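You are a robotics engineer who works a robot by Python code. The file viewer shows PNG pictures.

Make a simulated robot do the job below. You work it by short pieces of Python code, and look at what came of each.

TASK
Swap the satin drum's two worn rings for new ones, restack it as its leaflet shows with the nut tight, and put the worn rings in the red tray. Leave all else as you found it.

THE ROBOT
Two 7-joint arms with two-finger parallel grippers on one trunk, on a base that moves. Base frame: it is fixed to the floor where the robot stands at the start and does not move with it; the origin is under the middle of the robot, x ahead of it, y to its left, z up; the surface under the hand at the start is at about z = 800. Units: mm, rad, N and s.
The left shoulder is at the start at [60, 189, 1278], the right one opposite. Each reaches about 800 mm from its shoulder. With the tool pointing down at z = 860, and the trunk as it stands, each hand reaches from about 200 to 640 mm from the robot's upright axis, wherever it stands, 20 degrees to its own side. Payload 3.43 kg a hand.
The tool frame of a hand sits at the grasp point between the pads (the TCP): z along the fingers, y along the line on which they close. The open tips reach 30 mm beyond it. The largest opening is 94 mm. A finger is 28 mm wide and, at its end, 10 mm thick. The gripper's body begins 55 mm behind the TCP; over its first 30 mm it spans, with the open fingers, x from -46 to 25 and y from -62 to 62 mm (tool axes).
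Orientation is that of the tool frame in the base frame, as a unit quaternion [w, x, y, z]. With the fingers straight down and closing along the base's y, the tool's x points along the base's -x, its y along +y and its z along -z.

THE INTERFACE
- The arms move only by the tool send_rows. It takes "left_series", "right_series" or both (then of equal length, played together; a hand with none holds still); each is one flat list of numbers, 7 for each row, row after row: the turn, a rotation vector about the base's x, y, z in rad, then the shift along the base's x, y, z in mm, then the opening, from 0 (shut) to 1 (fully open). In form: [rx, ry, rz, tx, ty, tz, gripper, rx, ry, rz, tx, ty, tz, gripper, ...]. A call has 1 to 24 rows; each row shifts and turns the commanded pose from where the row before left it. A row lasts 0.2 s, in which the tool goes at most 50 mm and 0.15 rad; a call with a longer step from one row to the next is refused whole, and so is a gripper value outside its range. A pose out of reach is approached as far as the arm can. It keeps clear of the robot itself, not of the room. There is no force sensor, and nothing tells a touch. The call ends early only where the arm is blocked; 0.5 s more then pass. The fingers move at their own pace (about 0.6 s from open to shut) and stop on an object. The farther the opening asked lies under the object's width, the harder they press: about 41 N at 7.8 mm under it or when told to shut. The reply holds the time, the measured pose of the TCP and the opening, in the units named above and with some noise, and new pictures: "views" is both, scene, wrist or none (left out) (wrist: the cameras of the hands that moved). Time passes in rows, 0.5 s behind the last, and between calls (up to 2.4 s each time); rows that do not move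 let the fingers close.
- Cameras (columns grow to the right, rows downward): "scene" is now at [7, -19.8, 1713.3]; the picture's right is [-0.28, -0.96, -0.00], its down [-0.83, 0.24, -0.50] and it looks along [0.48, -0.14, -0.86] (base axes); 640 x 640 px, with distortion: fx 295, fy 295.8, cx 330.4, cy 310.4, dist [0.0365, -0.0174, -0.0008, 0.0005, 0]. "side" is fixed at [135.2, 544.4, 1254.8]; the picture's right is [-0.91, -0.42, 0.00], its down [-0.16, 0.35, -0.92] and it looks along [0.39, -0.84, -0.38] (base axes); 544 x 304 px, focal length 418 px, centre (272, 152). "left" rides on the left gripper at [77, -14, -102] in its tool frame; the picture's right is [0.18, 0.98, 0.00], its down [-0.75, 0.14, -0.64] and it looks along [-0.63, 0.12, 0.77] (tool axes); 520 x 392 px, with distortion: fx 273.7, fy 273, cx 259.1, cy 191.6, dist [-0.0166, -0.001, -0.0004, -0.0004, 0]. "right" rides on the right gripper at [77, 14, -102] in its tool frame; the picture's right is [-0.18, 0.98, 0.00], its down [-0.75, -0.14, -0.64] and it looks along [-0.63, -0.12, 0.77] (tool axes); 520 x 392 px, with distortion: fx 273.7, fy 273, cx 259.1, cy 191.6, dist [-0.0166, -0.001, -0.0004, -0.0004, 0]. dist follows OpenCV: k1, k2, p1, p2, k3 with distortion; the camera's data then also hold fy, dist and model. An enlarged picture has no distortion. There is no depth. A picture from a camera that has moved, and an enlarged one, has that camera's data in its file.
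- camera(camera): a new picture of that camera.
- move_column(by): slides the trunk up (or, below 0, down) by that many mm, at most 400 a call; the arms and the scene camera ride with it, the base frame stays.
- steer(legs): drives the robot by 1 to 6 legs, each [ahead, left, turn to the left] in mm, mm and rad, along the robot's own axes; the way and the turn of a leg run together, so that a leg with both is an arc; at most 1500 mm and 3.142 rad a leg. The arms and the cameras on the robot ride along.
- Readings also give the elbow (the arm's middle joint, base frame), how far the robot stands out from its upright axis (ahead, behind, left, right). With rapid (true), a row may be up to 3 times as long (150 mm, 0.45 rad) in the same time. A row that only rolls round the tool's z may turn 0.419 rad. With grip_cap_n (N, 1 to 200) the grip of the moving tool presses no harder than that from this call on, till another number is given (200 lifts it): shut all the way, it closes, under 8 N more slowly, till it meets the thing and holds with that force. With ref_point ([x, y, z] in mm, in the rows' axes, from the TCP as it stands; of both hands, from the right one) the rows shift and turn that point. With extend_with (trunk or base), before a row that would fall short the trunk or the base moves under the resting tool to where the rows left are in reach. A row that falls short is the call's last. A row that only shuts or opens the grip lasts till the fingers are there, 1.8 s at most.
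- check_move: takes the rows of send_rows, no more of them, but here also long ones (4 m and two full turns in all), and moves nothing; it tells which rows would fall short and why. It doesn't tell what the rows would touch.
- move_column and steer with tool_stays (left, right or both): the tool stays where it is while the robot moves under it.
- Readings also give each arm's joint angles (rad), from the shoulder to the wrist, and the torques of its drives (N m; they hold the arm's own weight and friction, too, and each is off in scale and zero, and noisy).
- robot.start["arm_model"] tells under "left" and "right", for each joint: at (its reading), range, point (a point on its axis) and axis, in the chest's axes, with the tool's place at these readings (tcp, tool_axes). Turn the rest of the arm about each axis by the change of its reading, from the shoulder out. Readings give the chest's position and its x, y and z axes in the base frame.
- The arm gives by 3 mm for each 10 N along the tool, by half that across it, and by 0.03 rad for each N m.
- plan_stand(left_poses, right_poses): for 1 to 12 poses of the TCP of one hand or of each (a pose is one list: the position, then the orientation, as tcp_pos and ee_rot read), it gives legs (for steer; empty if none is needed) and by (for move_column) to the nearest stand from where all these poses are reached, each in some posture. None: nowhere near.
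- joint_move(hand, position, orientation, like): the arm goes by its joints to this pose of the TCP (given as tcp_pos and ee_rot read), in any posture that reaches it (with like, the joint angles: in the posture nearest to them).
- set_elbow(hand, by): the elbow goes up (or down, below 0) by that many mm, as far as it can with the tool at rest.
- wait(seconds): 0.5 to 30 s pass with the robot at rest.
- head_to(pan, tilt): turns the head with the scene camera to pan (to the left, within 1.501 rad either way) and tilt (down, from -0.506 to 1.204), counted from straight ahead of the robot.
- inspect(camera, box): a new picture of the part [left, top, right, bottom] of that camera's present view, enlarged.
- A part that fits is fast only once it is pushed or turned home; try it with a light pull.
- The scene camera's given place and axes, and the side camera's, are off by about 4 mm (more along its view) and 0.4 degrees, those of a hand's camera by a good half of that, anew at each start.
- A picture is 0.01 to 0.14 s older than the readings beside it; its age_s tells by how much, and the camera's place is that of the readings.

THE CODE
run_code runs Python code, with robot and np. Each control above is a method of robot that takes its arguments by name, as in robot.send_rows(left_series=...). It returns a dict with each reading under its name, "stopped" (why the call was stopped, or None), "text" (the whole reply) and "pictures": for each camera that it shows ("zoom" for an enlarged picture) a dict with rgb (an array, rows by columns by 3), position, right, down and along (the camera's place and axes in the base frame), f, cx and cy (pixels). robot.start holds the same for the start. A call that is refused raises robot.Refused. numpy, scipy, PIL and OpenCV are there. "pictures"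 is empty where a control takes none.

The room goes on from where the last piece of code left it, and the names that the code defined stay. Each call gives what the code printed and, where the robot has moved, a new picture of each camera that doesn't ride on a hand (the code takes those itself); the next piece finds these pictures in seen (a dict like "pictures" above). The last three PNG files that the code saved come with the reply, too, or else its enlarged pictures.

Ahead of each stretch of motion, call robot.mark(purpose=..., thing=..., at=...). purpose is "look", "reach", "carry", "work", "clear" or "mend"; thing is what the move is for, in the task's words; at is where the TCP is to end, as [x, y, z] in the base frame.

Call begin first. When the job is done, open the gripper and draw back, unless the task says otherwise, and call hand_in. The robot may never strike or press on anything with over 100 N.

Request:
begin()

```text
The code runs in /workdir/runs/start0.
time_s: 0.0
left_tcp_pos: [408.6, 69.2, 1147.6]
left_ee_rot: [-0.001, 0.0, 1.0, 0.0]
left_opening: 93.8
left_joint angles: [-0.332, 0.353, 0.218, 1.892, 0.0, 0.679, 0.332]
left_joint torques: [0.1, -8.59, -8.33, -3.98, -0.09, 0.1, -0.06]
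left_elbow: [222.5, 135.7, 1544.2]
right_tcp_pos: [334.6, -244.1, 1136.4]
right_ee_rot: [0.0, 0.0, 1.0, 0.0]
right_opening: 93.9
right_joint angles: [0.199, 0.131, 0.309, 2.21, 0.0, 0.492, -0.199]
right_joint torques: [-0.16, -7.54, -7.27, -2.63, -0.01, -0.04, 0.12]
right_elbow: [177.7, -209.7, 1562.5]
trunk travel left (down, up): [-850.0, 140.0]
robot x, y, heading: [1.1, 2.5, 0.002]
stands out: [460.0, 230.0, 272.0, 306.0]
chest position: [1.4, 0.0, 1277.4]
chest axes: [[1.0, 0.0, -0.0012], [0.0, 1.0, 0.0005], [0.0012, -0.0005, 1.0]]
head pan, tilt: [-0.284, 1.042]
at 0 s; pictures: scene, side
```

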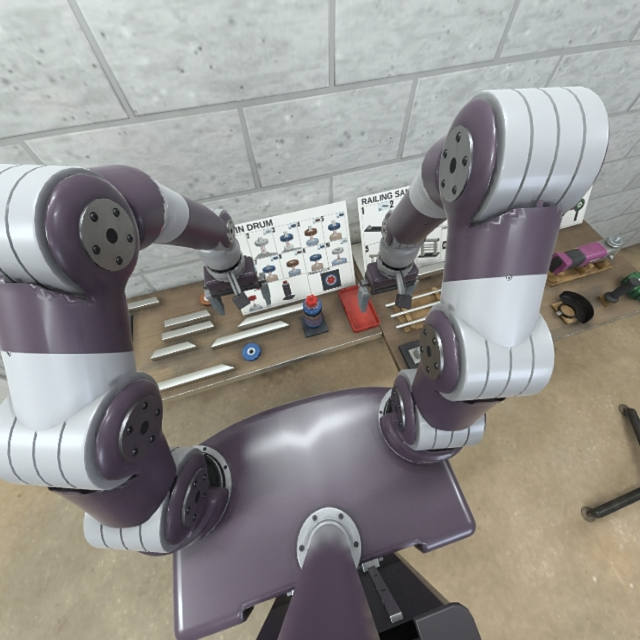

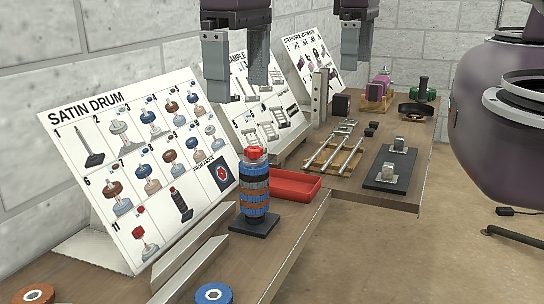

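```python
from PIL import Image
import cv2
print(robot.start.keys())
print(robot.start['arm_model'])
def sv(p,name):
    Image.fromarray(p['rgb']).save(name)
r=robot.inspect(camera='scene',box=[225,195,365,335]); sv(r['pictures']['zoom'],'a.png'); print(r['text'])
r=robot.inspect(camera='side',box=[30,60,250,280]); sv(r['pictures']['zoom'],'b.png'); print(r['text'])
r=robot.inspect(camera='side',box=[200,130,320,250]); sv(r['pictures']['zoom'],'c.png')
```

```text
dict_keys(['stopped', 'text', 'time_s', 'left_tcp_pos', 'left_ee_rot', 'left_opening', 'left_joint angles', 'left_joint torques', 'left_elbow', 'right_tcp_pos', 'right_ee_rot', 'right_opening', 'right_joint angles', 'right_joint torques', 'right_elbow', 'trunk travel left (down, up)', 'robot x, y, heading', 'stands out', 'chest position', 'chest axes', 'head pan, tilt', 'pictures', 'arm_model'])
{'left': {'at': [-0.33144, 0.35291, 0.21729, 1.89229, -0.00017, 0.67911, 0.33161], 'range': [[-2.25147, 2.25147], [-0.31416, 2.70526], [-0.45379, 1.65806], [0.03491, 2.56563], [-2.86234, 2.86234], [-2.00713, 0.95993], [-3.00197, 3.00197]], 'point': [[58.5, 189.4, -99.6], [58.4, 189.5, 0.4], [110.1, 171.7, 149.4], [218.6, 134.3, 264.5], [295.6, 107.8, 219.1], [405.0, 70.2, 76.1], [405.1, 70.1, 6.1]], 'axis': [[-0.0012, 0.0005, 1.0], [0.3255, 0.9456, -0.0001], [0.3255, 0.9456, -0.0001], [0.3255, 0.9456, -0.0001], [-0.5949, 0.2048, 0.7772], [0.3256, 0.9455, 0.0], [-0.0014, 0.0004, 1.0]], 'slides': [False, False, False, False, False, False, False], 'tcp': [405.3, 70.1, -128.9], 'tool_axes': [[-1.0, 0.0, -0.0014], [0.0, 1.0, -0.0004], [0.0014, -0.0004, -1.0]]}, 'right': {'at': [0.19827, 0.1302, 0.30962, 2.20871, 0.00017, 0.49288, -0.19844], 'range': [[-2.25147, 2.25147], [-0.31416, 2.70526], [-0.45379, 1.65806], [0.03491, 2.56563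], [-2.86234, 2.86234], [-2.00713, 0.95993], [-3.00197, 3.00197]], 'point': [[58.5, -188.3, -99.4], [58.4, -188.2, 0.6], [78.4, -192.2, 158.0], [175.3, -211.6, 287.0], [245.5, -225.7, 227.3], [331.0, -243.0, 65.4], [331.1, -243.0, -4.6]], 'axis': [[0.0012, -0.0005, -1.0], [0.197, 0.9804, -0.0002], [0.197, 0.9804, -0.0002], [0.197, 0.9804, -0.0002], [0.4652, -0.0937, -0.8802], [0.1971, 0.9804, -0.0002], [0.0015, -0.0005, -1.0]], 'slides': [False, False, False, False, False, False, False], 'tcp': [331.3, -243.1, -139.6], 'tool_axes': [[-1.0, -0.0001, -0.0015], [-0.0001, 1.0, -0.0005], [0.0015, -0.0005, -1.0]]}}
4.59 times; it has an f, cx and cy of its own
1.38 times; it has an f, cx and cy of its own
at 0 s; pictures: a.png, b.png, c.png
```

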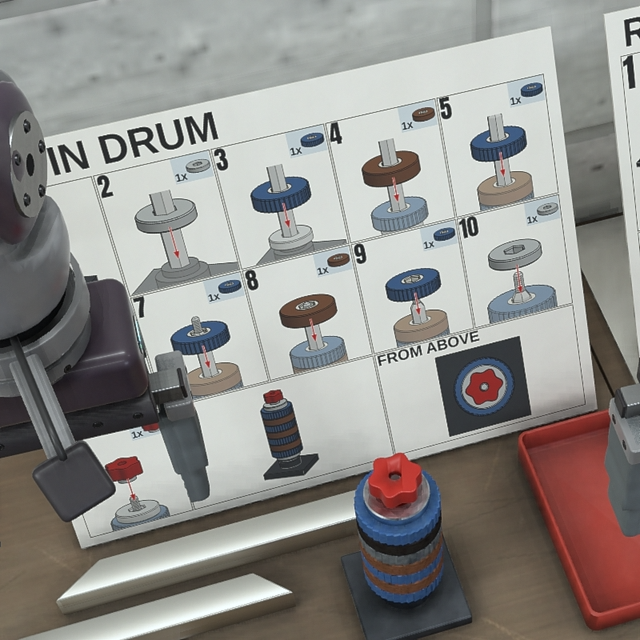

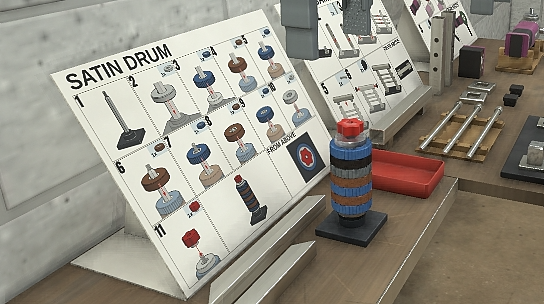

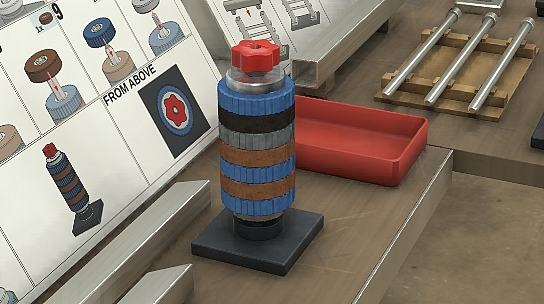

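```python
def zoom(cam,box,name,scale=1):
    r=robot.inspect(camera=cam,box=box); p=r['pictures']['zoom']
    im=Image.fromarray(p['rgb'])
    if scale!=1: im=im.resize((int(im.width*scale),int(im.height*scale)),Image.LANCZOS)
    im.save(name); return p
p1=zoom('side',[210,140,300,245],'a.png',2)
p2=zoom('scene',[285,280,345,345],'b.png',1.5)
p3=zoom('scene',[130,270,290,400],'c.png',1.5)
for p in (p1,p2,p3): print({k:v for k,v in p.items() if k!='rgb'})
```

```text
{'position': array([ 135.2,  544.4, 1254.8]), 'right': array([-0.9052, -0.425 ,  0.    ]), 'down': array([-0.1624,  0.346 , -0.9241]), 'along': array([ 0.3927, -0.8365, -0.3822]), 'f': 1209.1, 'cx': 321.2, 'cy': 34.7, 'age_s': 0.102}
{'position': array([   7. ,  -19.8, 1713.3]), 'right': array([-2.799e-01, -9.600e-01, -1.000e-04]), 'down': array([-0.8295,  0.2419, -0.5034]), 'along': array([ 0.4833, -0.1408, -0.864 ]), 'f': 2910.6, 'cx': 471.7, 'cy': 299.1, 'age_s': 0.039}
{'position': array([   7. ,  -19.8, 1713.3]), 'right': array([-2.799e-01, -9.600e-01, -1.000e-04]), 'down': array([-0.8295,  0.2419, -0.5034]), 'along': array([ 0.4833, -0.1408, -0.864 ]), 'f': 1196.9, 'cx': 803.4, 'cy': 220.7, 'age_s': 0.039}
at 0 s; pictures: a.png, b.png, c.png
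```

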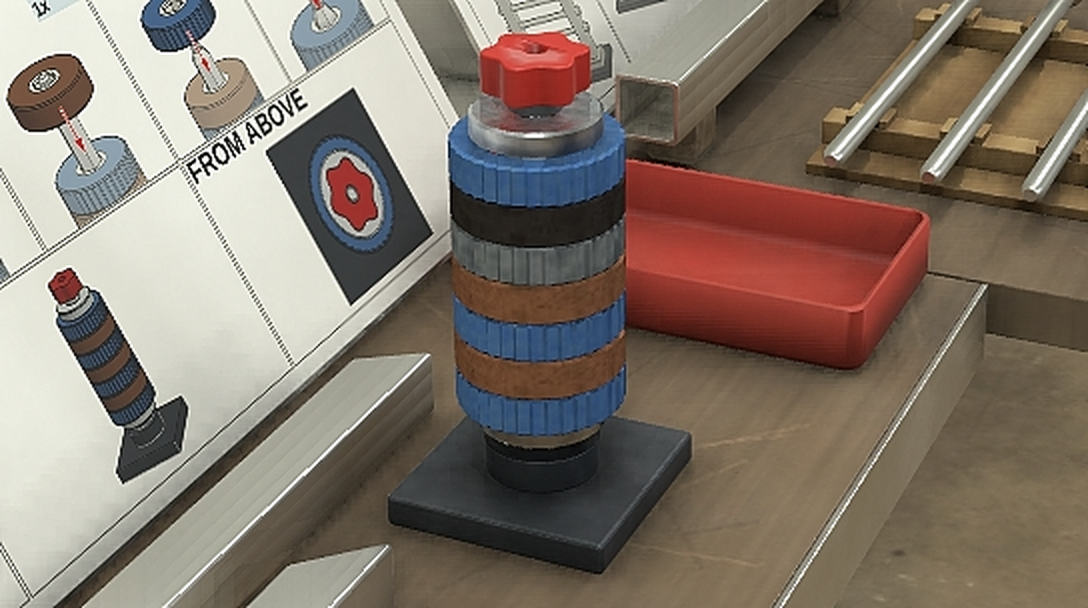

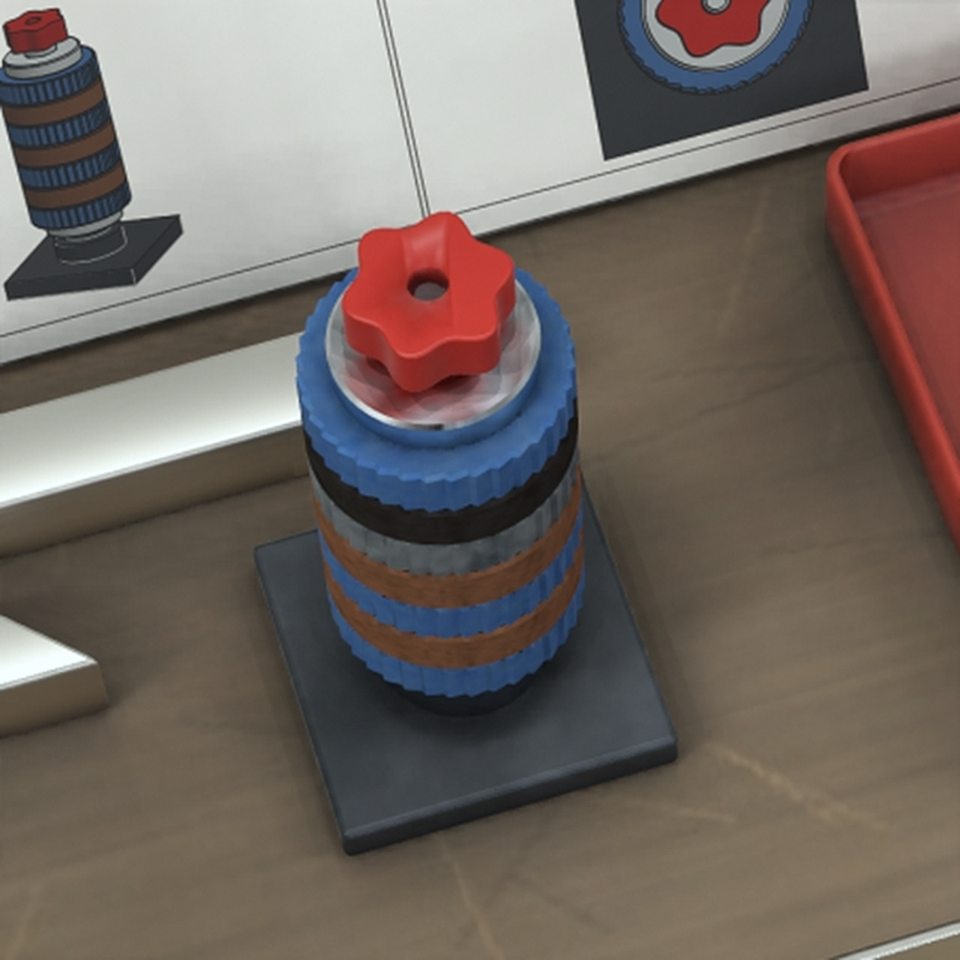

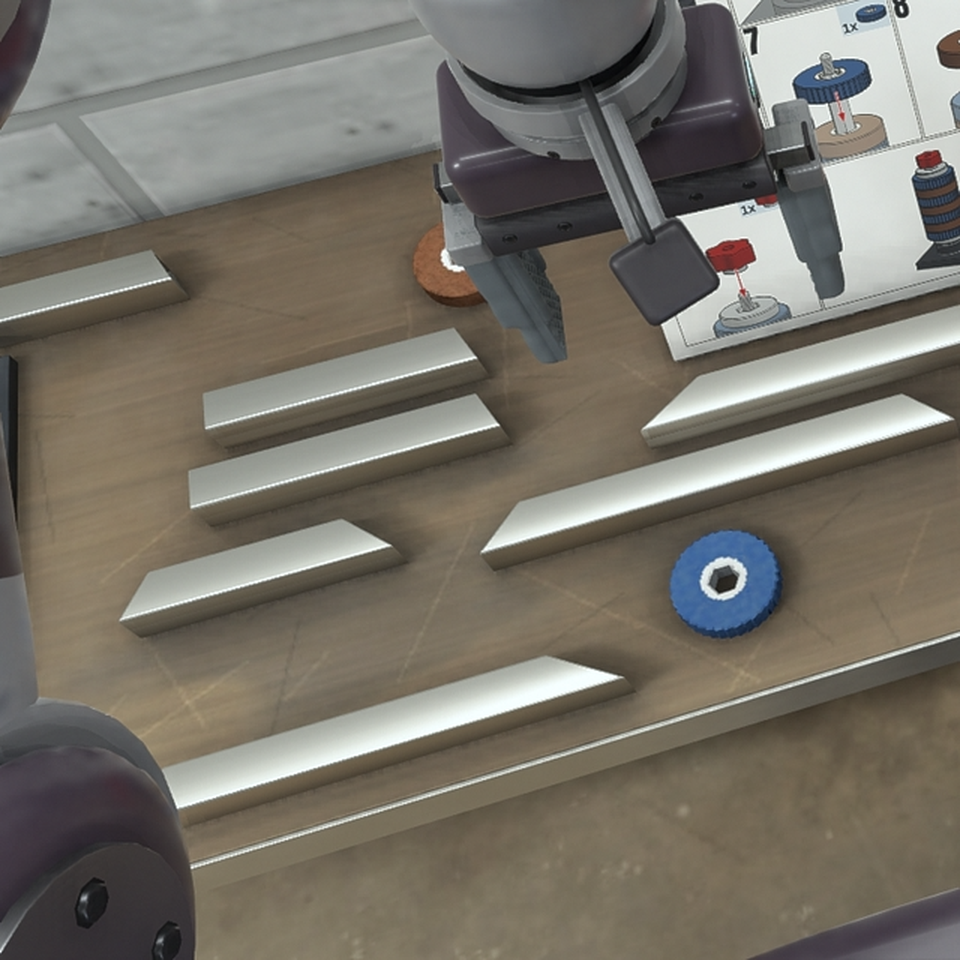

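```python
zoom('side',[40,85,160,175],'a.png',2)
pl=robot.camera(camera='left')['pictures']['left']; pr=robot.camera(camera='right')['pictures']['right']
Image.fromarray(pl['rgb']).resize((1040,784),Image.LANCZOS).save('b.png')
Image.fromarray(pr['rgb']).resize((1040,784),Image.LANCZOS).save('c.png')
for p in (pl,pr): print({k:v for k,v in p.items() if k!='rgb'})
```

```text
{'position': array([ 331.8,   53.6, 1250. ]), 'right': array([-1.832e-01,  9.831e-01,  9.000e-04]), 'down': array([0.7545, 0.14  , 0.6412]), 'along': array([ 0.6302,  0.1182, -0.7674]), 'f': 273.7, 'cx': 259.1, 'cy': 191.6, 'fy': 273.0, 'dist': array([-0.0166, -0.001 , -0.0004, -0.0004,  0.    ]), 'model': 'radial', 'age_s': 0.027}
{'position': array([ 257.6, -228.5, 1236.7]), 'right': array([ 0.1835,  0.983 , -0.0012]), 'down': array([ 0.7543, -0.14  ,  0.6414]), 'along': array([ 0.6303, -0.1185, -0.7672]), 'f': 273.7, 'cx': 259.1, 'cy': 191.6, 'fy': 273.0, 'dist': array([-0.0166, -0.001 , -0.0004, -0.0004,  0.    ]), 'model': 'radial', 'age_s': 0.036}
at 0 s; pictures: a.png, b.png, c.png
```

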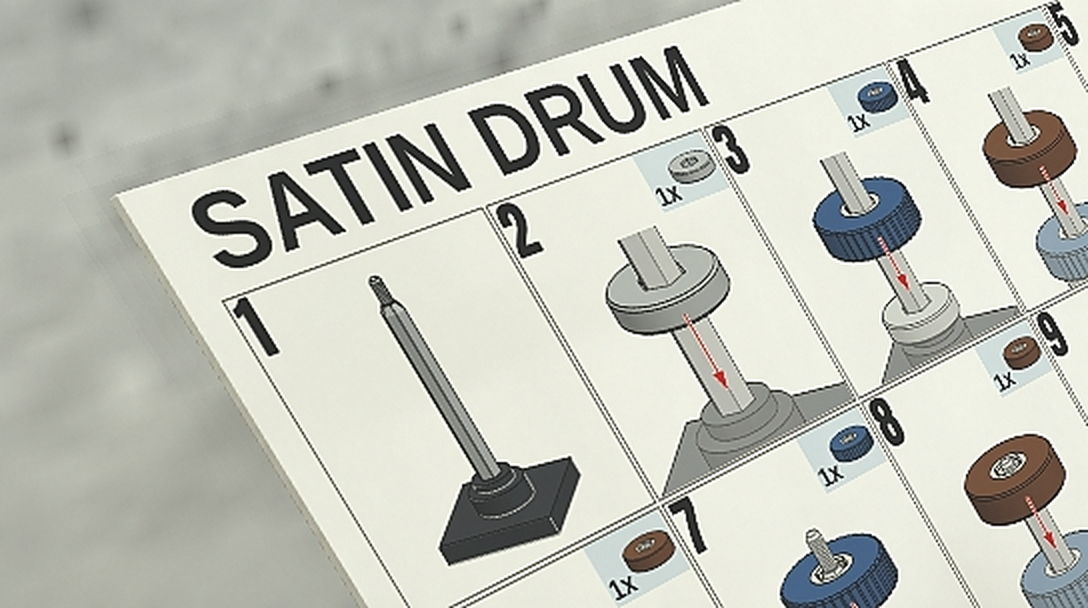

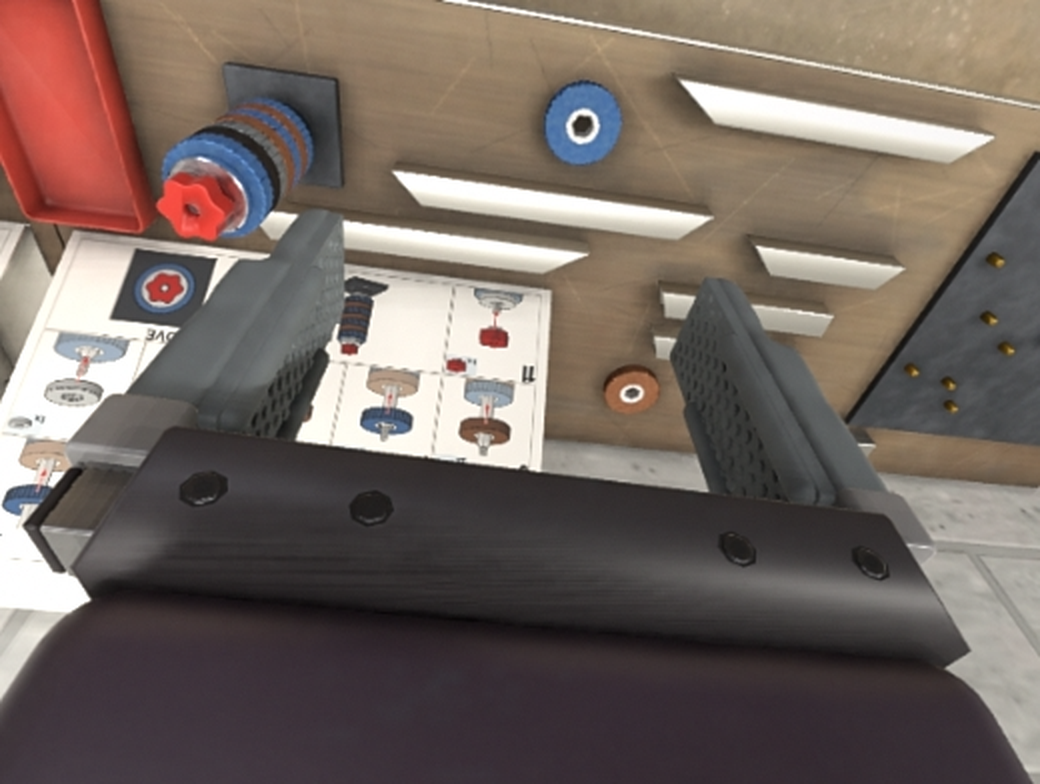

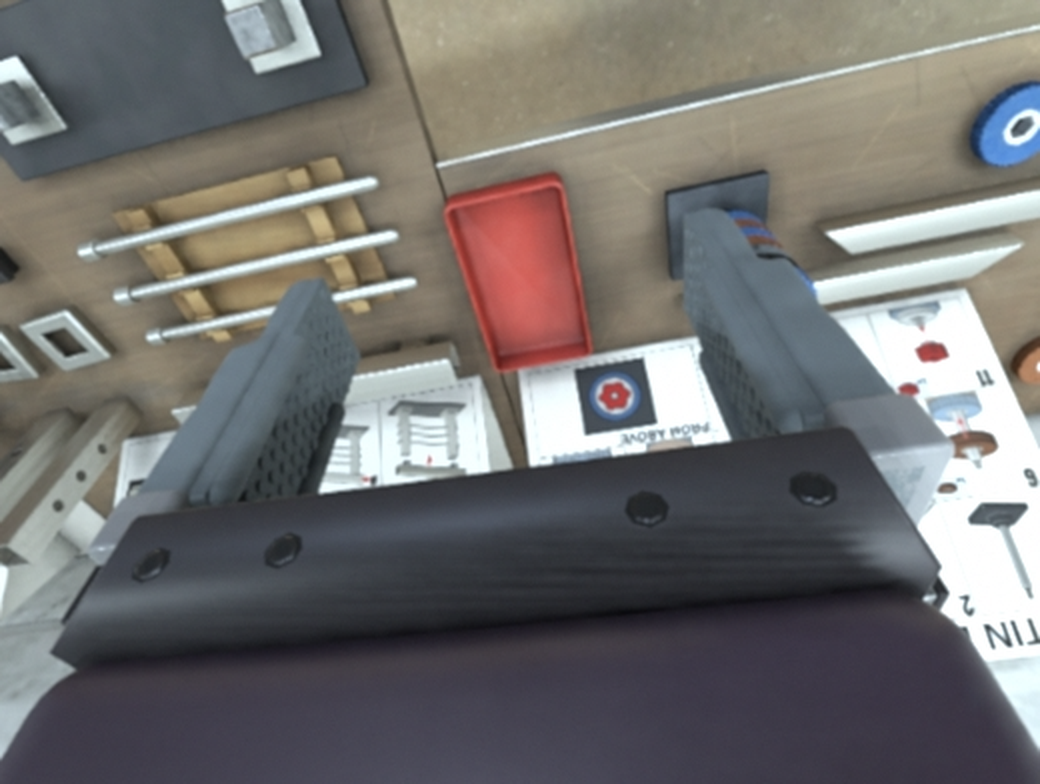

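```python
zl1=zoom('left',[70,20,180,130],'a.png',2)
zl2=zoom('left',[260,30,325,95],'b.png',2)
zl3=zoom('left',[285,165,350,225],'c.png',2)
for p in (zl1,zl2,zl3): print({k:v for k,v in p.items() if k!='rgb'}, p['rgb'].shape)
```

```text
{'position': array([ 331.8,   53.6, 1250. ]), 'right': array([-1.832e-01,  9.831e-01,  9.000e-04]), 'down': array([0.7545, 0.14  , 0.6412]), 'along': array([ 0.6302,  0.1182, -0.7674]), 'f': 951.6, 'cx': 731.2, 'cy': 606.6, 'age_s': 0.027} (392, 520, 3)
{'position': array([ 331.8,   53.6, 1250. ]), 'right': array([-1.832e-01,  9.831e-01,  9.000e-04]), 'down': array([0.7545, 0.14  , 0.6412]), 'along': array([ 0.6302,  0.1182, -0.7674]), 'f': 1623.0, 'cx': 60.3, 'cy': 966.8, 'age_s': 0.027} (392, 520, 3)
{'position': array([ 331.8,   53.6, 1250. ]), 'right': array([-1.832e-01,  9.831e-01,  9.000e-04]), 'down': array([0.7545, 0.14  , 0.6412]), 'along': array([ 0.6302,  0.1182, -0.7674]), 'f': 1776.7, 'cx': -120.1, 'cy': 173.2, 'age_s': 0.027} (392, 520, 3)
at 0 s; pictures: a.png, b.png, c.png
```

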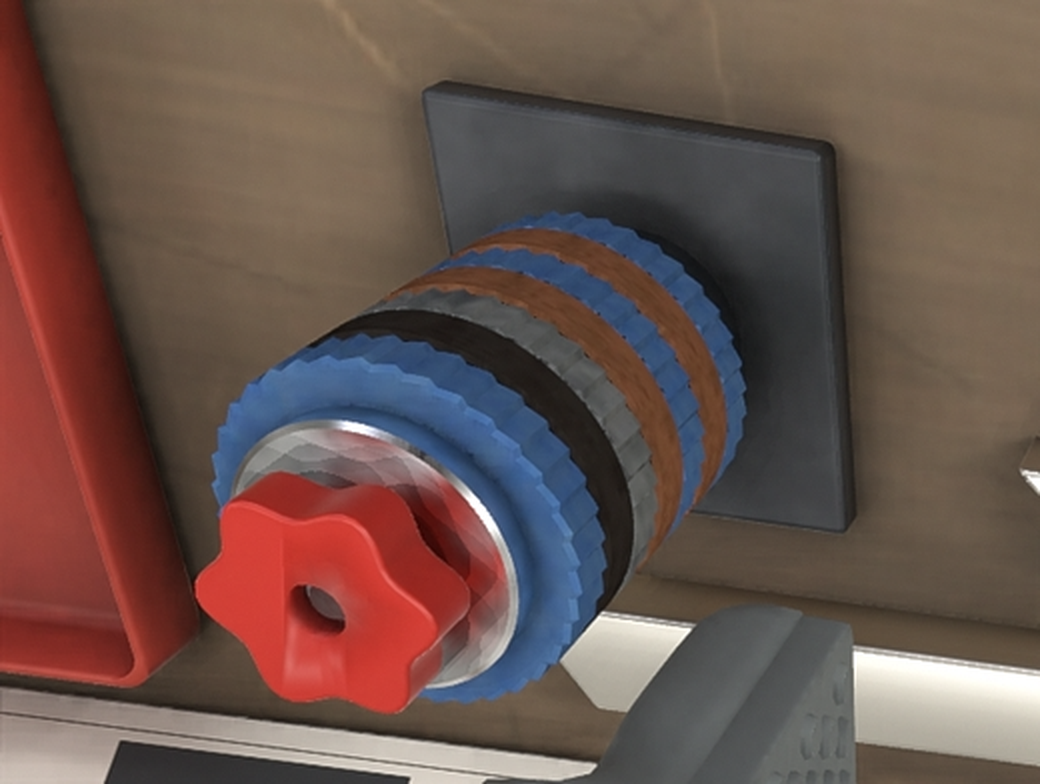

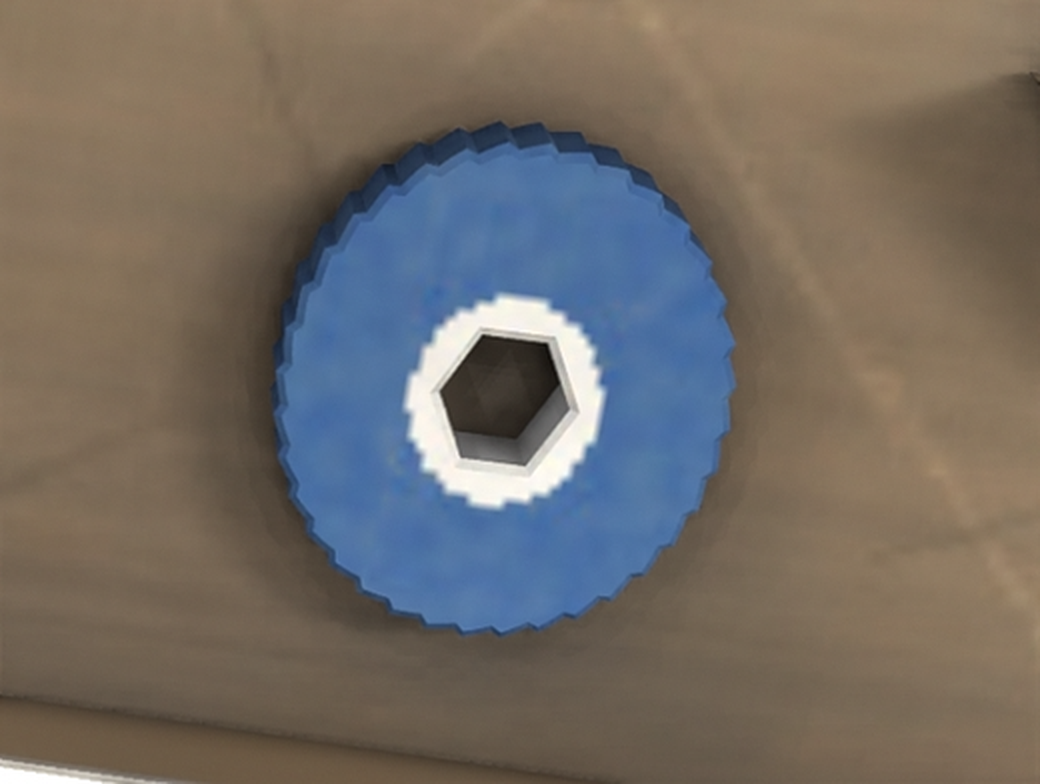

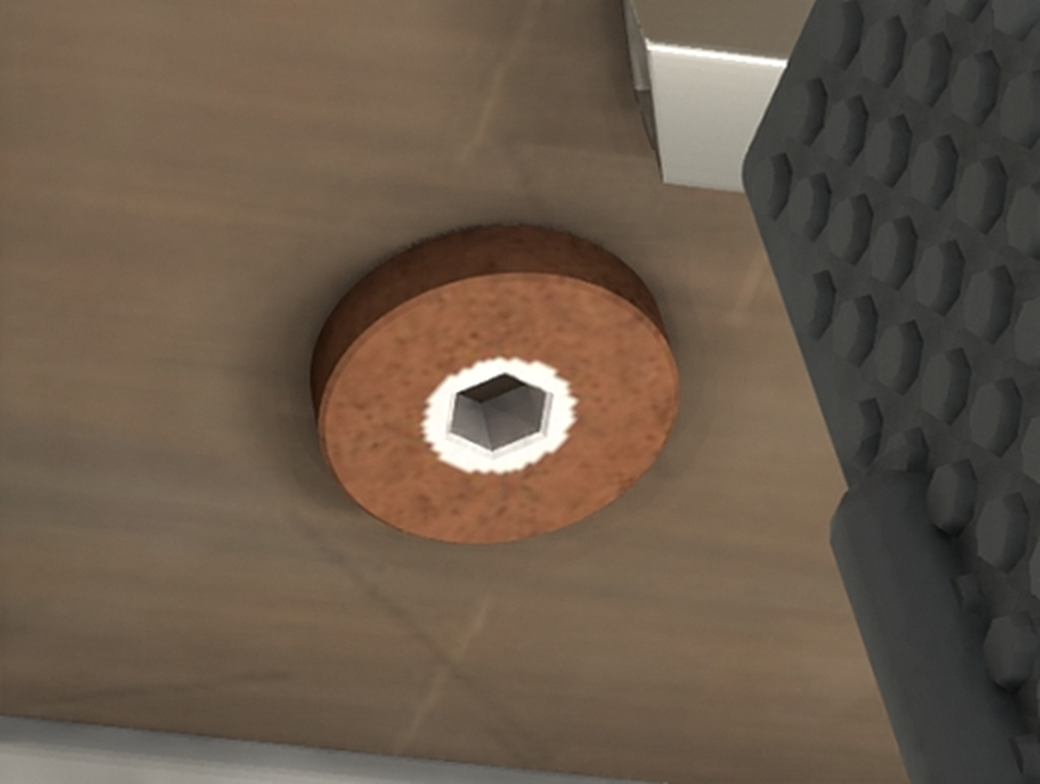

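```python
za=zoom('left',[50,118,115,168],'a.png',2)
zb=zoom('right',[280,175,335,220],'b.png',2)
zc=zoom('scene',[310,260,350,300],'c.png',1.5)
```

```text
at 0 s; pictures: a.png, b.png, c.png
```

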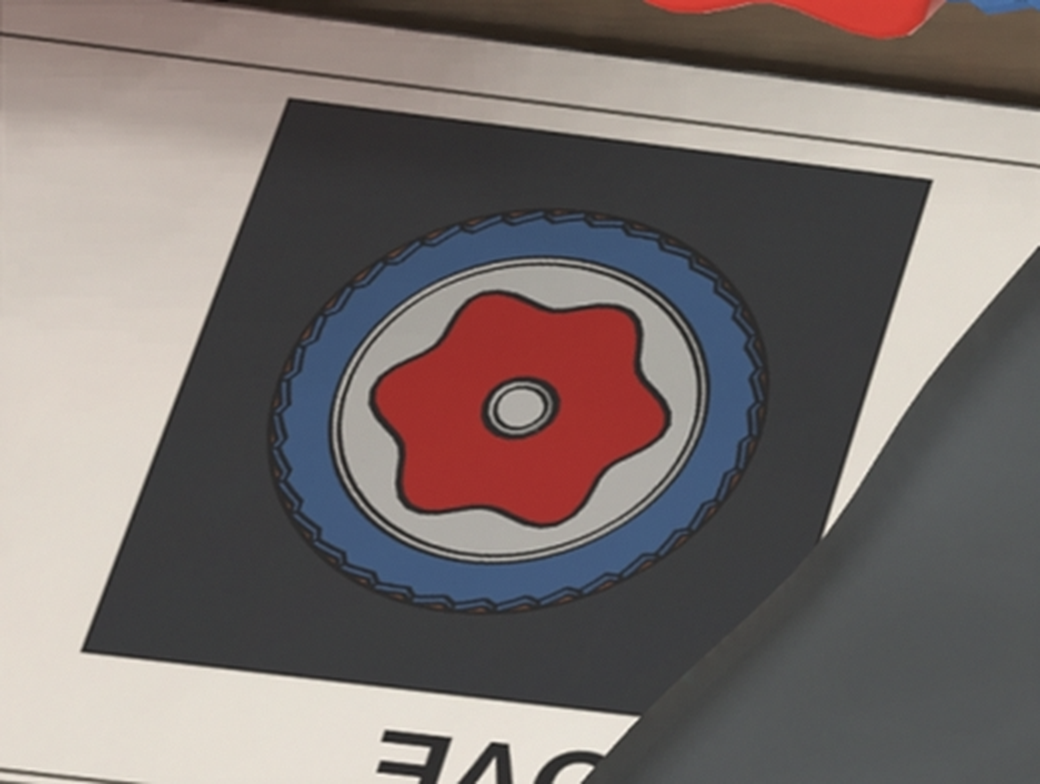

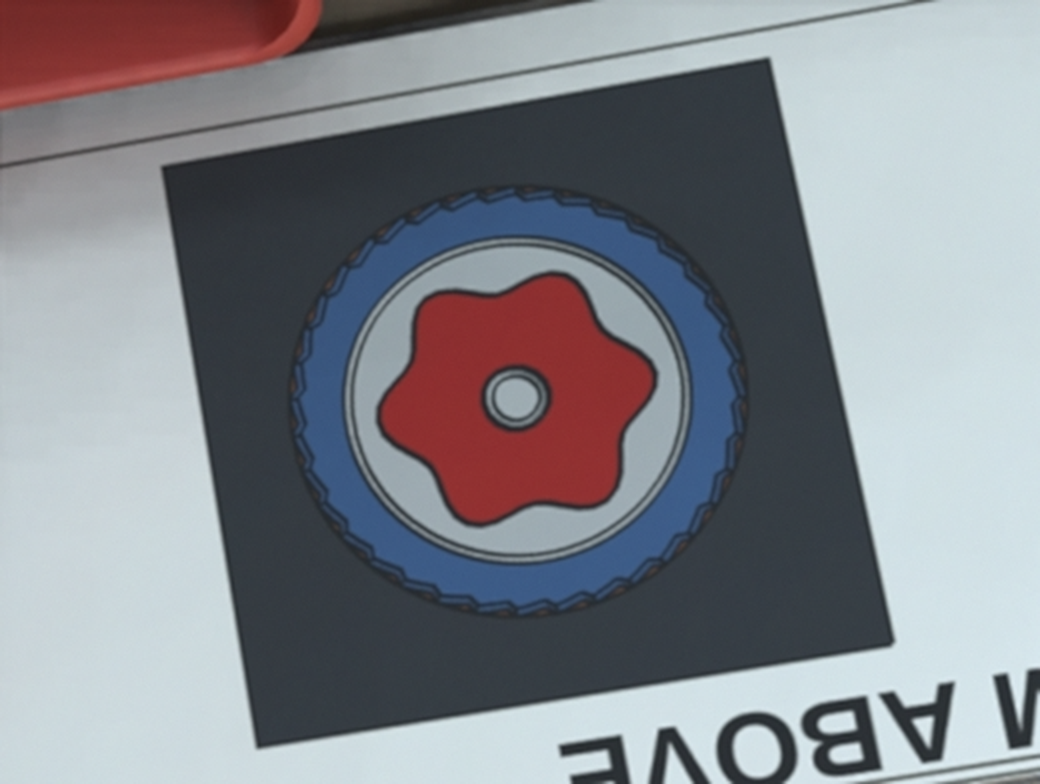

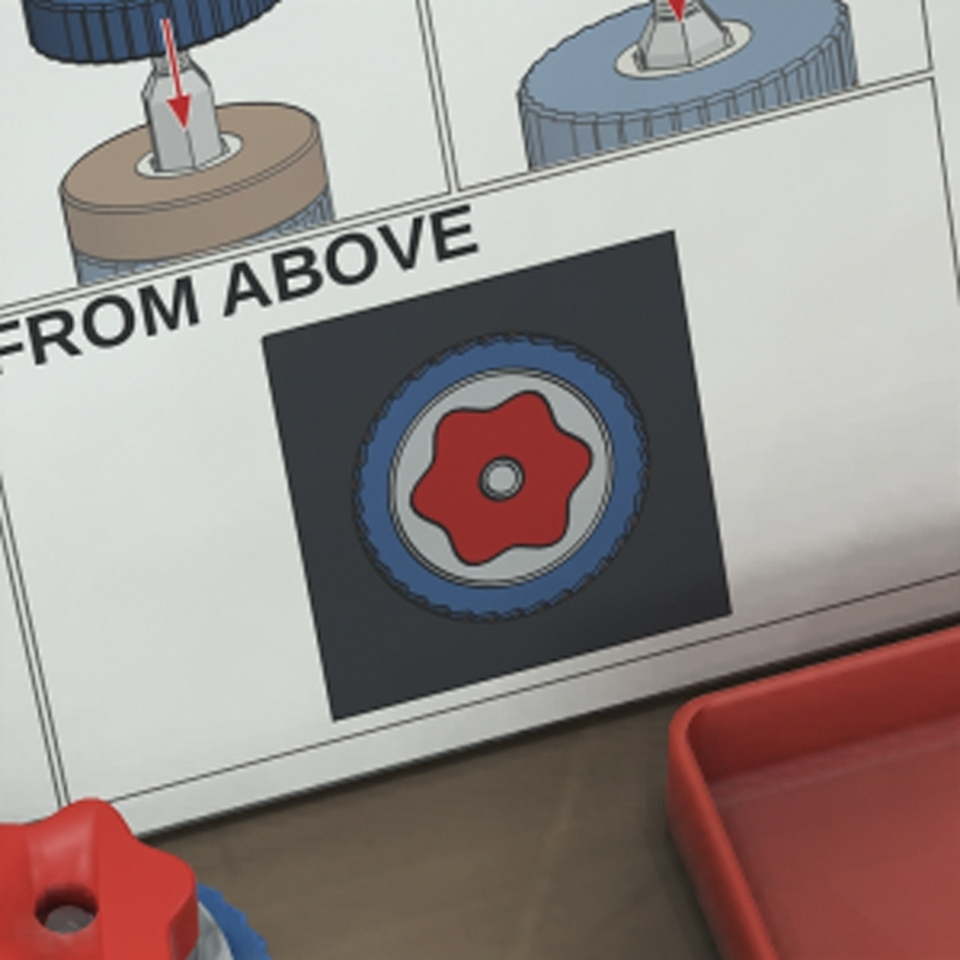

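```python
from scipy.spatial.transform import Rotation as Rot
from scipy.optimize import least_squares
np.set_printoptions(precision=2,suppress=True,linewidth=160)
def ray(p,u,v,s=1):
    u=(u+0.5)/s-0.5; v=(v+0.5)/s-0.5
    fy=p.get('fy',p['f'])
    if p.get('dist') is not None:
        K=np.array([[p['f'],0,p['cx']],[0,fy,p['cy']],[0,0,1.]])
        x,y=cv2.undistortPoints(np.array([[[u,v]]],float),K,np.array(p['dist'],float))[0,0]
    else: x=(u-p['cx'])/p['f']; y=(v-p['cy'])/fy
    d=x*np.array(p['right'])+y*np.array(p['down'])+np.array(p['along'])
    return np.array(p['position'],float), d/np.linalg.norm(d)
def onz(p,u,v,z,s=1):
    o,d=ray(p,u,v,s); return o+d*(z-o[2])/d[2]
def tri(*rs):
    A=np.zeros((3,3)); b=np.zeros(3)
    for o,d in rs:
        M=np.eye(3)-np.outer(d,d); A+=M; b+=M@o
    X=np.linalg.solve(A,b)
    return X,[round(float(np.linalg.norm(np.cross(X-o,d))),2) for o,d in rs]
def proj(p,X,s=1):
    X=np.atleast_2d(X)-np.array(p['position'])
    x=X@np.array(p['right']); y=X@np.array(p['down']); z=X@np.array(p['along'])
    x=x/z;y=y/z
    if p.get('dist') is not None:
        k1,k2,q1,q2,k3=p['dist']; r2=x*x+y*y; g=1+k1*r2+k2*r2*r2+k3*r2**3
        x,y=x*g+2*q1*x*y+q2*(r2+2*x*x), y*g+q1*(r2+2*y*y)+2*q2*x*y
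    uv=np.c_[x*p['f']+p['cx'],y*p.get('fy',p['f'])+p['cy']]
    return (uv+0.5)*s-0.5
print('nut top',tri(ray(p1,535,45,2),ray(p2,428,283,1.5),ray(zl1,316,609,2)))
print('plate near-left top',tri(ray(p1,600,549,2),ray(p2,345,836,1.5),ray(zl1,822,152,2)))
print('plate near-right top',tri(ray(p1,690,431,2),ray(p2,675,737,1.5),ray(zl1,424,94,2)))
print('plate far-left top',tri(ray(p1,389,499,2),ray(p2,254,548,1.5),ray(zl1,845,530,2)))
print('blue',tri(ray(p3,724,578,1.5),ray(zl2,507,401,2),ray(pr,1022,127,2),ray(robot.start['pictures']['side'],213.5,294)))
print('brown',tri(ray(zl3,499,415,2),ray(robot.start['pictures']['side'],31.5,295)))
```

```text
nut top (array([478.15, -98.86, 963.74]), [2.42, 1.43, 1.08])
plate near-left top (array([437.56, -60.42, 805.94]), [2.86, 2.02, 1.33])
plate near-right top (array([ 440.79, -139.56,  806.82]), [3.02, 1.55, 1.82])
plate far-left top (array([516.71, -57.7 , 805.59]), [3.25, 2.11, 1.45])
blue (array([435.3 , 122.65, 807.51]), [3.89, 1.05, 2.91, 2.55])
brown (array([684.06, 242.62, 809.65]), [1.26, 1.26])
at 0 s; pictures: none, as the robot has not moved
```

```python
def rectify(p,c,z,half=45,res=0.1,name=None):
    # top view: picture up = +x, picture left = +y
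    n=int(2*half/res)
    a=(np.arange(n)-(n-1)/2)*res
    Xg=c[0]-a[:,None]+0*a[None,:]; Yg=c[1]-a[None,:]+0*a[:,None]
    uv=proj(p,np.c_[Xg.ravel(),Yg.ravel(),np.full(n*n,z)])
    im=cv2.remap(p['rgb'],uv[:,0].reshape(n,n).astype(np.float32),uv[:,1].reshape(n,n).astype(np.float32),cv2.INTER_CUBIC)
    if name: Image.fromarray(im).save(name)
    return im
rectify(zl2,[435.3,122.6],810,name='a.png')
rectify(zl3,[684,242.6],810,name='b.png')
rectify(zl1,[478,-99],937,name='c.png')
# heights along the drum's front in the side view
o=np.array(p1['position']); c=np.array([478.15,-98.86]); u=(o[:2]-c)/np.linalg.norm(o[:2]-c)
def hgt(p,uu,vv,c,R,s):
    o,d=ray(p,uu,vv,s); t=(np.linalg.norm(o[:2]-c)-R)/np.linalg.norm(d[:2]); return (o+t*d)[2]
for nm,vv,R in [('nut top edge',63,19),('nut lower edge',108,19),('washer top',137,24),('washer bottom',156,24),('blue top',167,31),('blue/black',208,31),('black/grey',248,31),('grey/brown',286,31),('brown/blue',324,31),('blue/brown',362,31),('brown/blue',399,31),('blue bottom',436,31)]:
    print(nm,round(hgt(p1,537,vv,c,R,2),1))
D=np.dot(np.r_[c,920]-o,p1['along']); print('ring d',(626-449)/2/p1['f']*D,'washer d',(603-467)/2/p1['f']*D*0.99,'nut',(591-480)/2/p1['f']*D*.98)
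print('table', tri(ray(p1,600,573,2),ray(p2,349,855,1.5),ray(zl1,833,143,2)))
```

```text
nut top edge 963.9
nut lower edge 948.3
washer top 940.4
washer bottom 933.8
blue top 933.1
blue/black 918.7
black/grey 904.4
grey/brown 890.7
brown/blue 876.8
blue/brown 862.7
brown/blue 848.8
blue bottom 834.6
ring d 58.608944940451586 washer d 44.582533032668934 nut 36.01966683967414
table (array([437.56, -60.58, 796.33]), [2.69, 1.76, 1.46])
at 0 s; pictures: a.png, b.png, c.png
```

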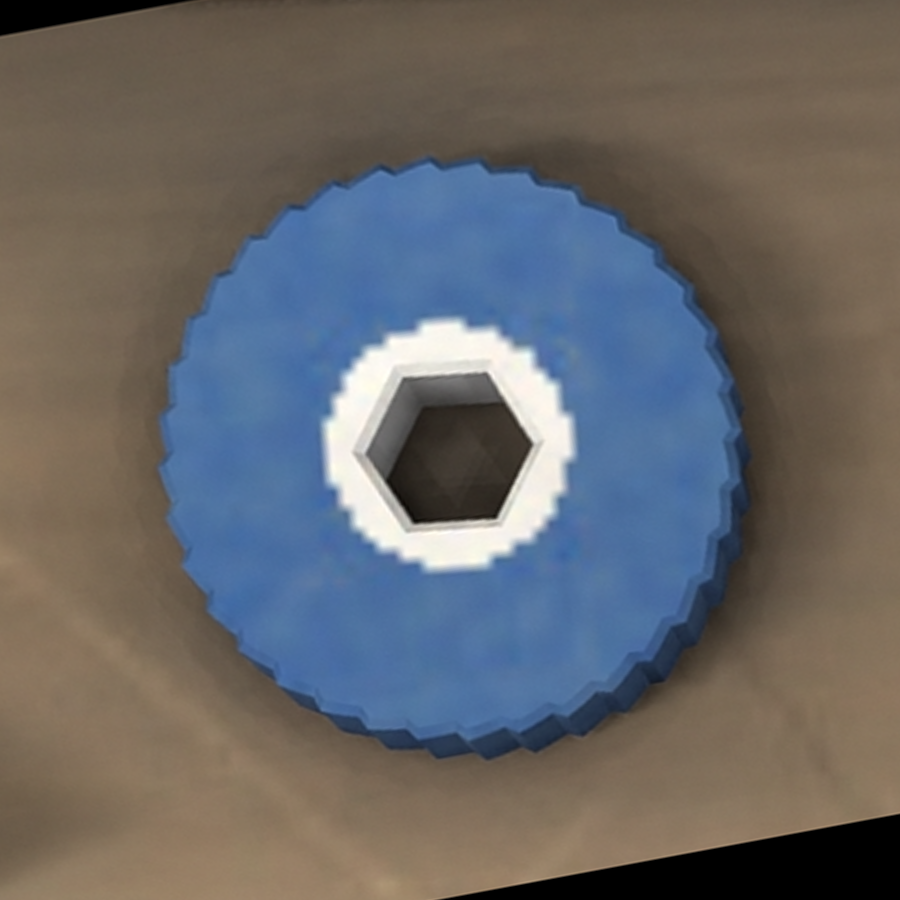

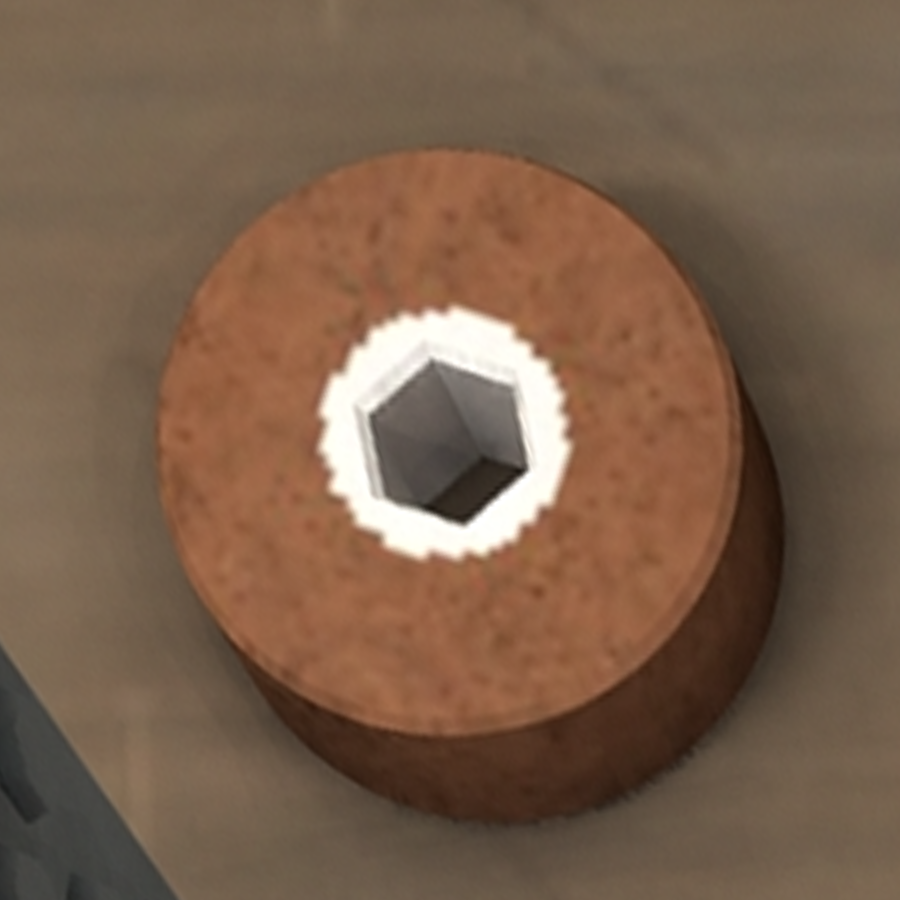

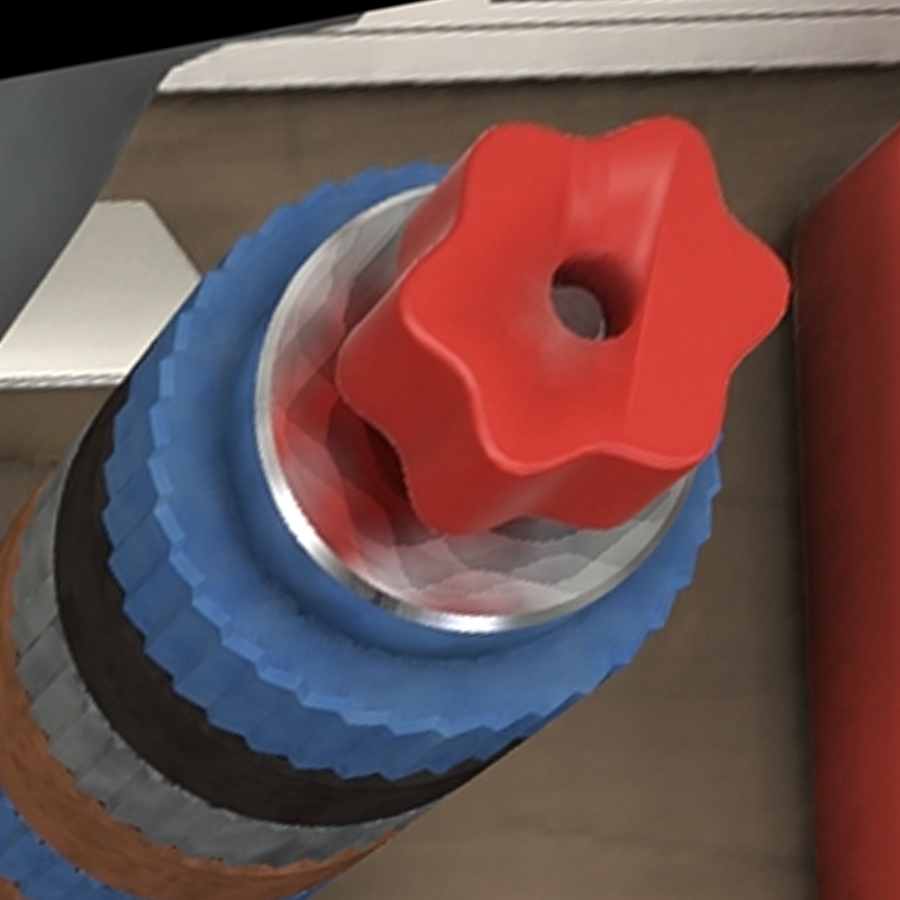

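```python
zoom('side',[190,10,290,110],'a.png',2)
zoom('left',[215,135,285,185],'b.png',2)
def topmap(p,x0,x1,y0,y1,z,res=1.0):
    xs=np.arange(x1,x0,-res); ys=np.arange(y1,y0,-res)
    Xg,Yg=np.meshgrid(xs,ys,indexing='ij')
    uv=proj(p,np.c_[Xg.ravel(),Yg.ravel(),np.full(Xg.size,z)])
    im=cv2.remap(p['rgb'],uv[:,0].reshape(Xg.shape).astype(np.float32),uv[:,1].reshape(Xg.shape).astype(np.float32),cv2.INTER_CUBIC)
    im=np.ascontiguousarray(im)
    for x in range(int(np.ceil(x0/50))*50,int(x1),50):
        r=int((x1-x)/res); cv2.line(im,(0,r),(im.shape[1],r),(255,255,0),1); cv2.putText(im,str(x),(2,r-2),0,0.4,(255,255,0),1)
    for y in range(int(np.ceil(y0/50))*50,int(y1),50):
        c=int((y1-y)/res); cv2.line(im,(c,0),(c,im.shape[0]),(255,255,0),1); cv2.putText(im,str(y),(c+2,12),0,0.4,(255,255,0),1)
    return im
m1=topmap(pl,330,780,-330,480,800,0.7); m2=topmap(pr,330,650,-330,480,800,0.7)
Image.fromarray(np.vstack([m1,m2])).save('c.png')
```

```text
at 0 s; pictures: a.png, b.png, c.png
```

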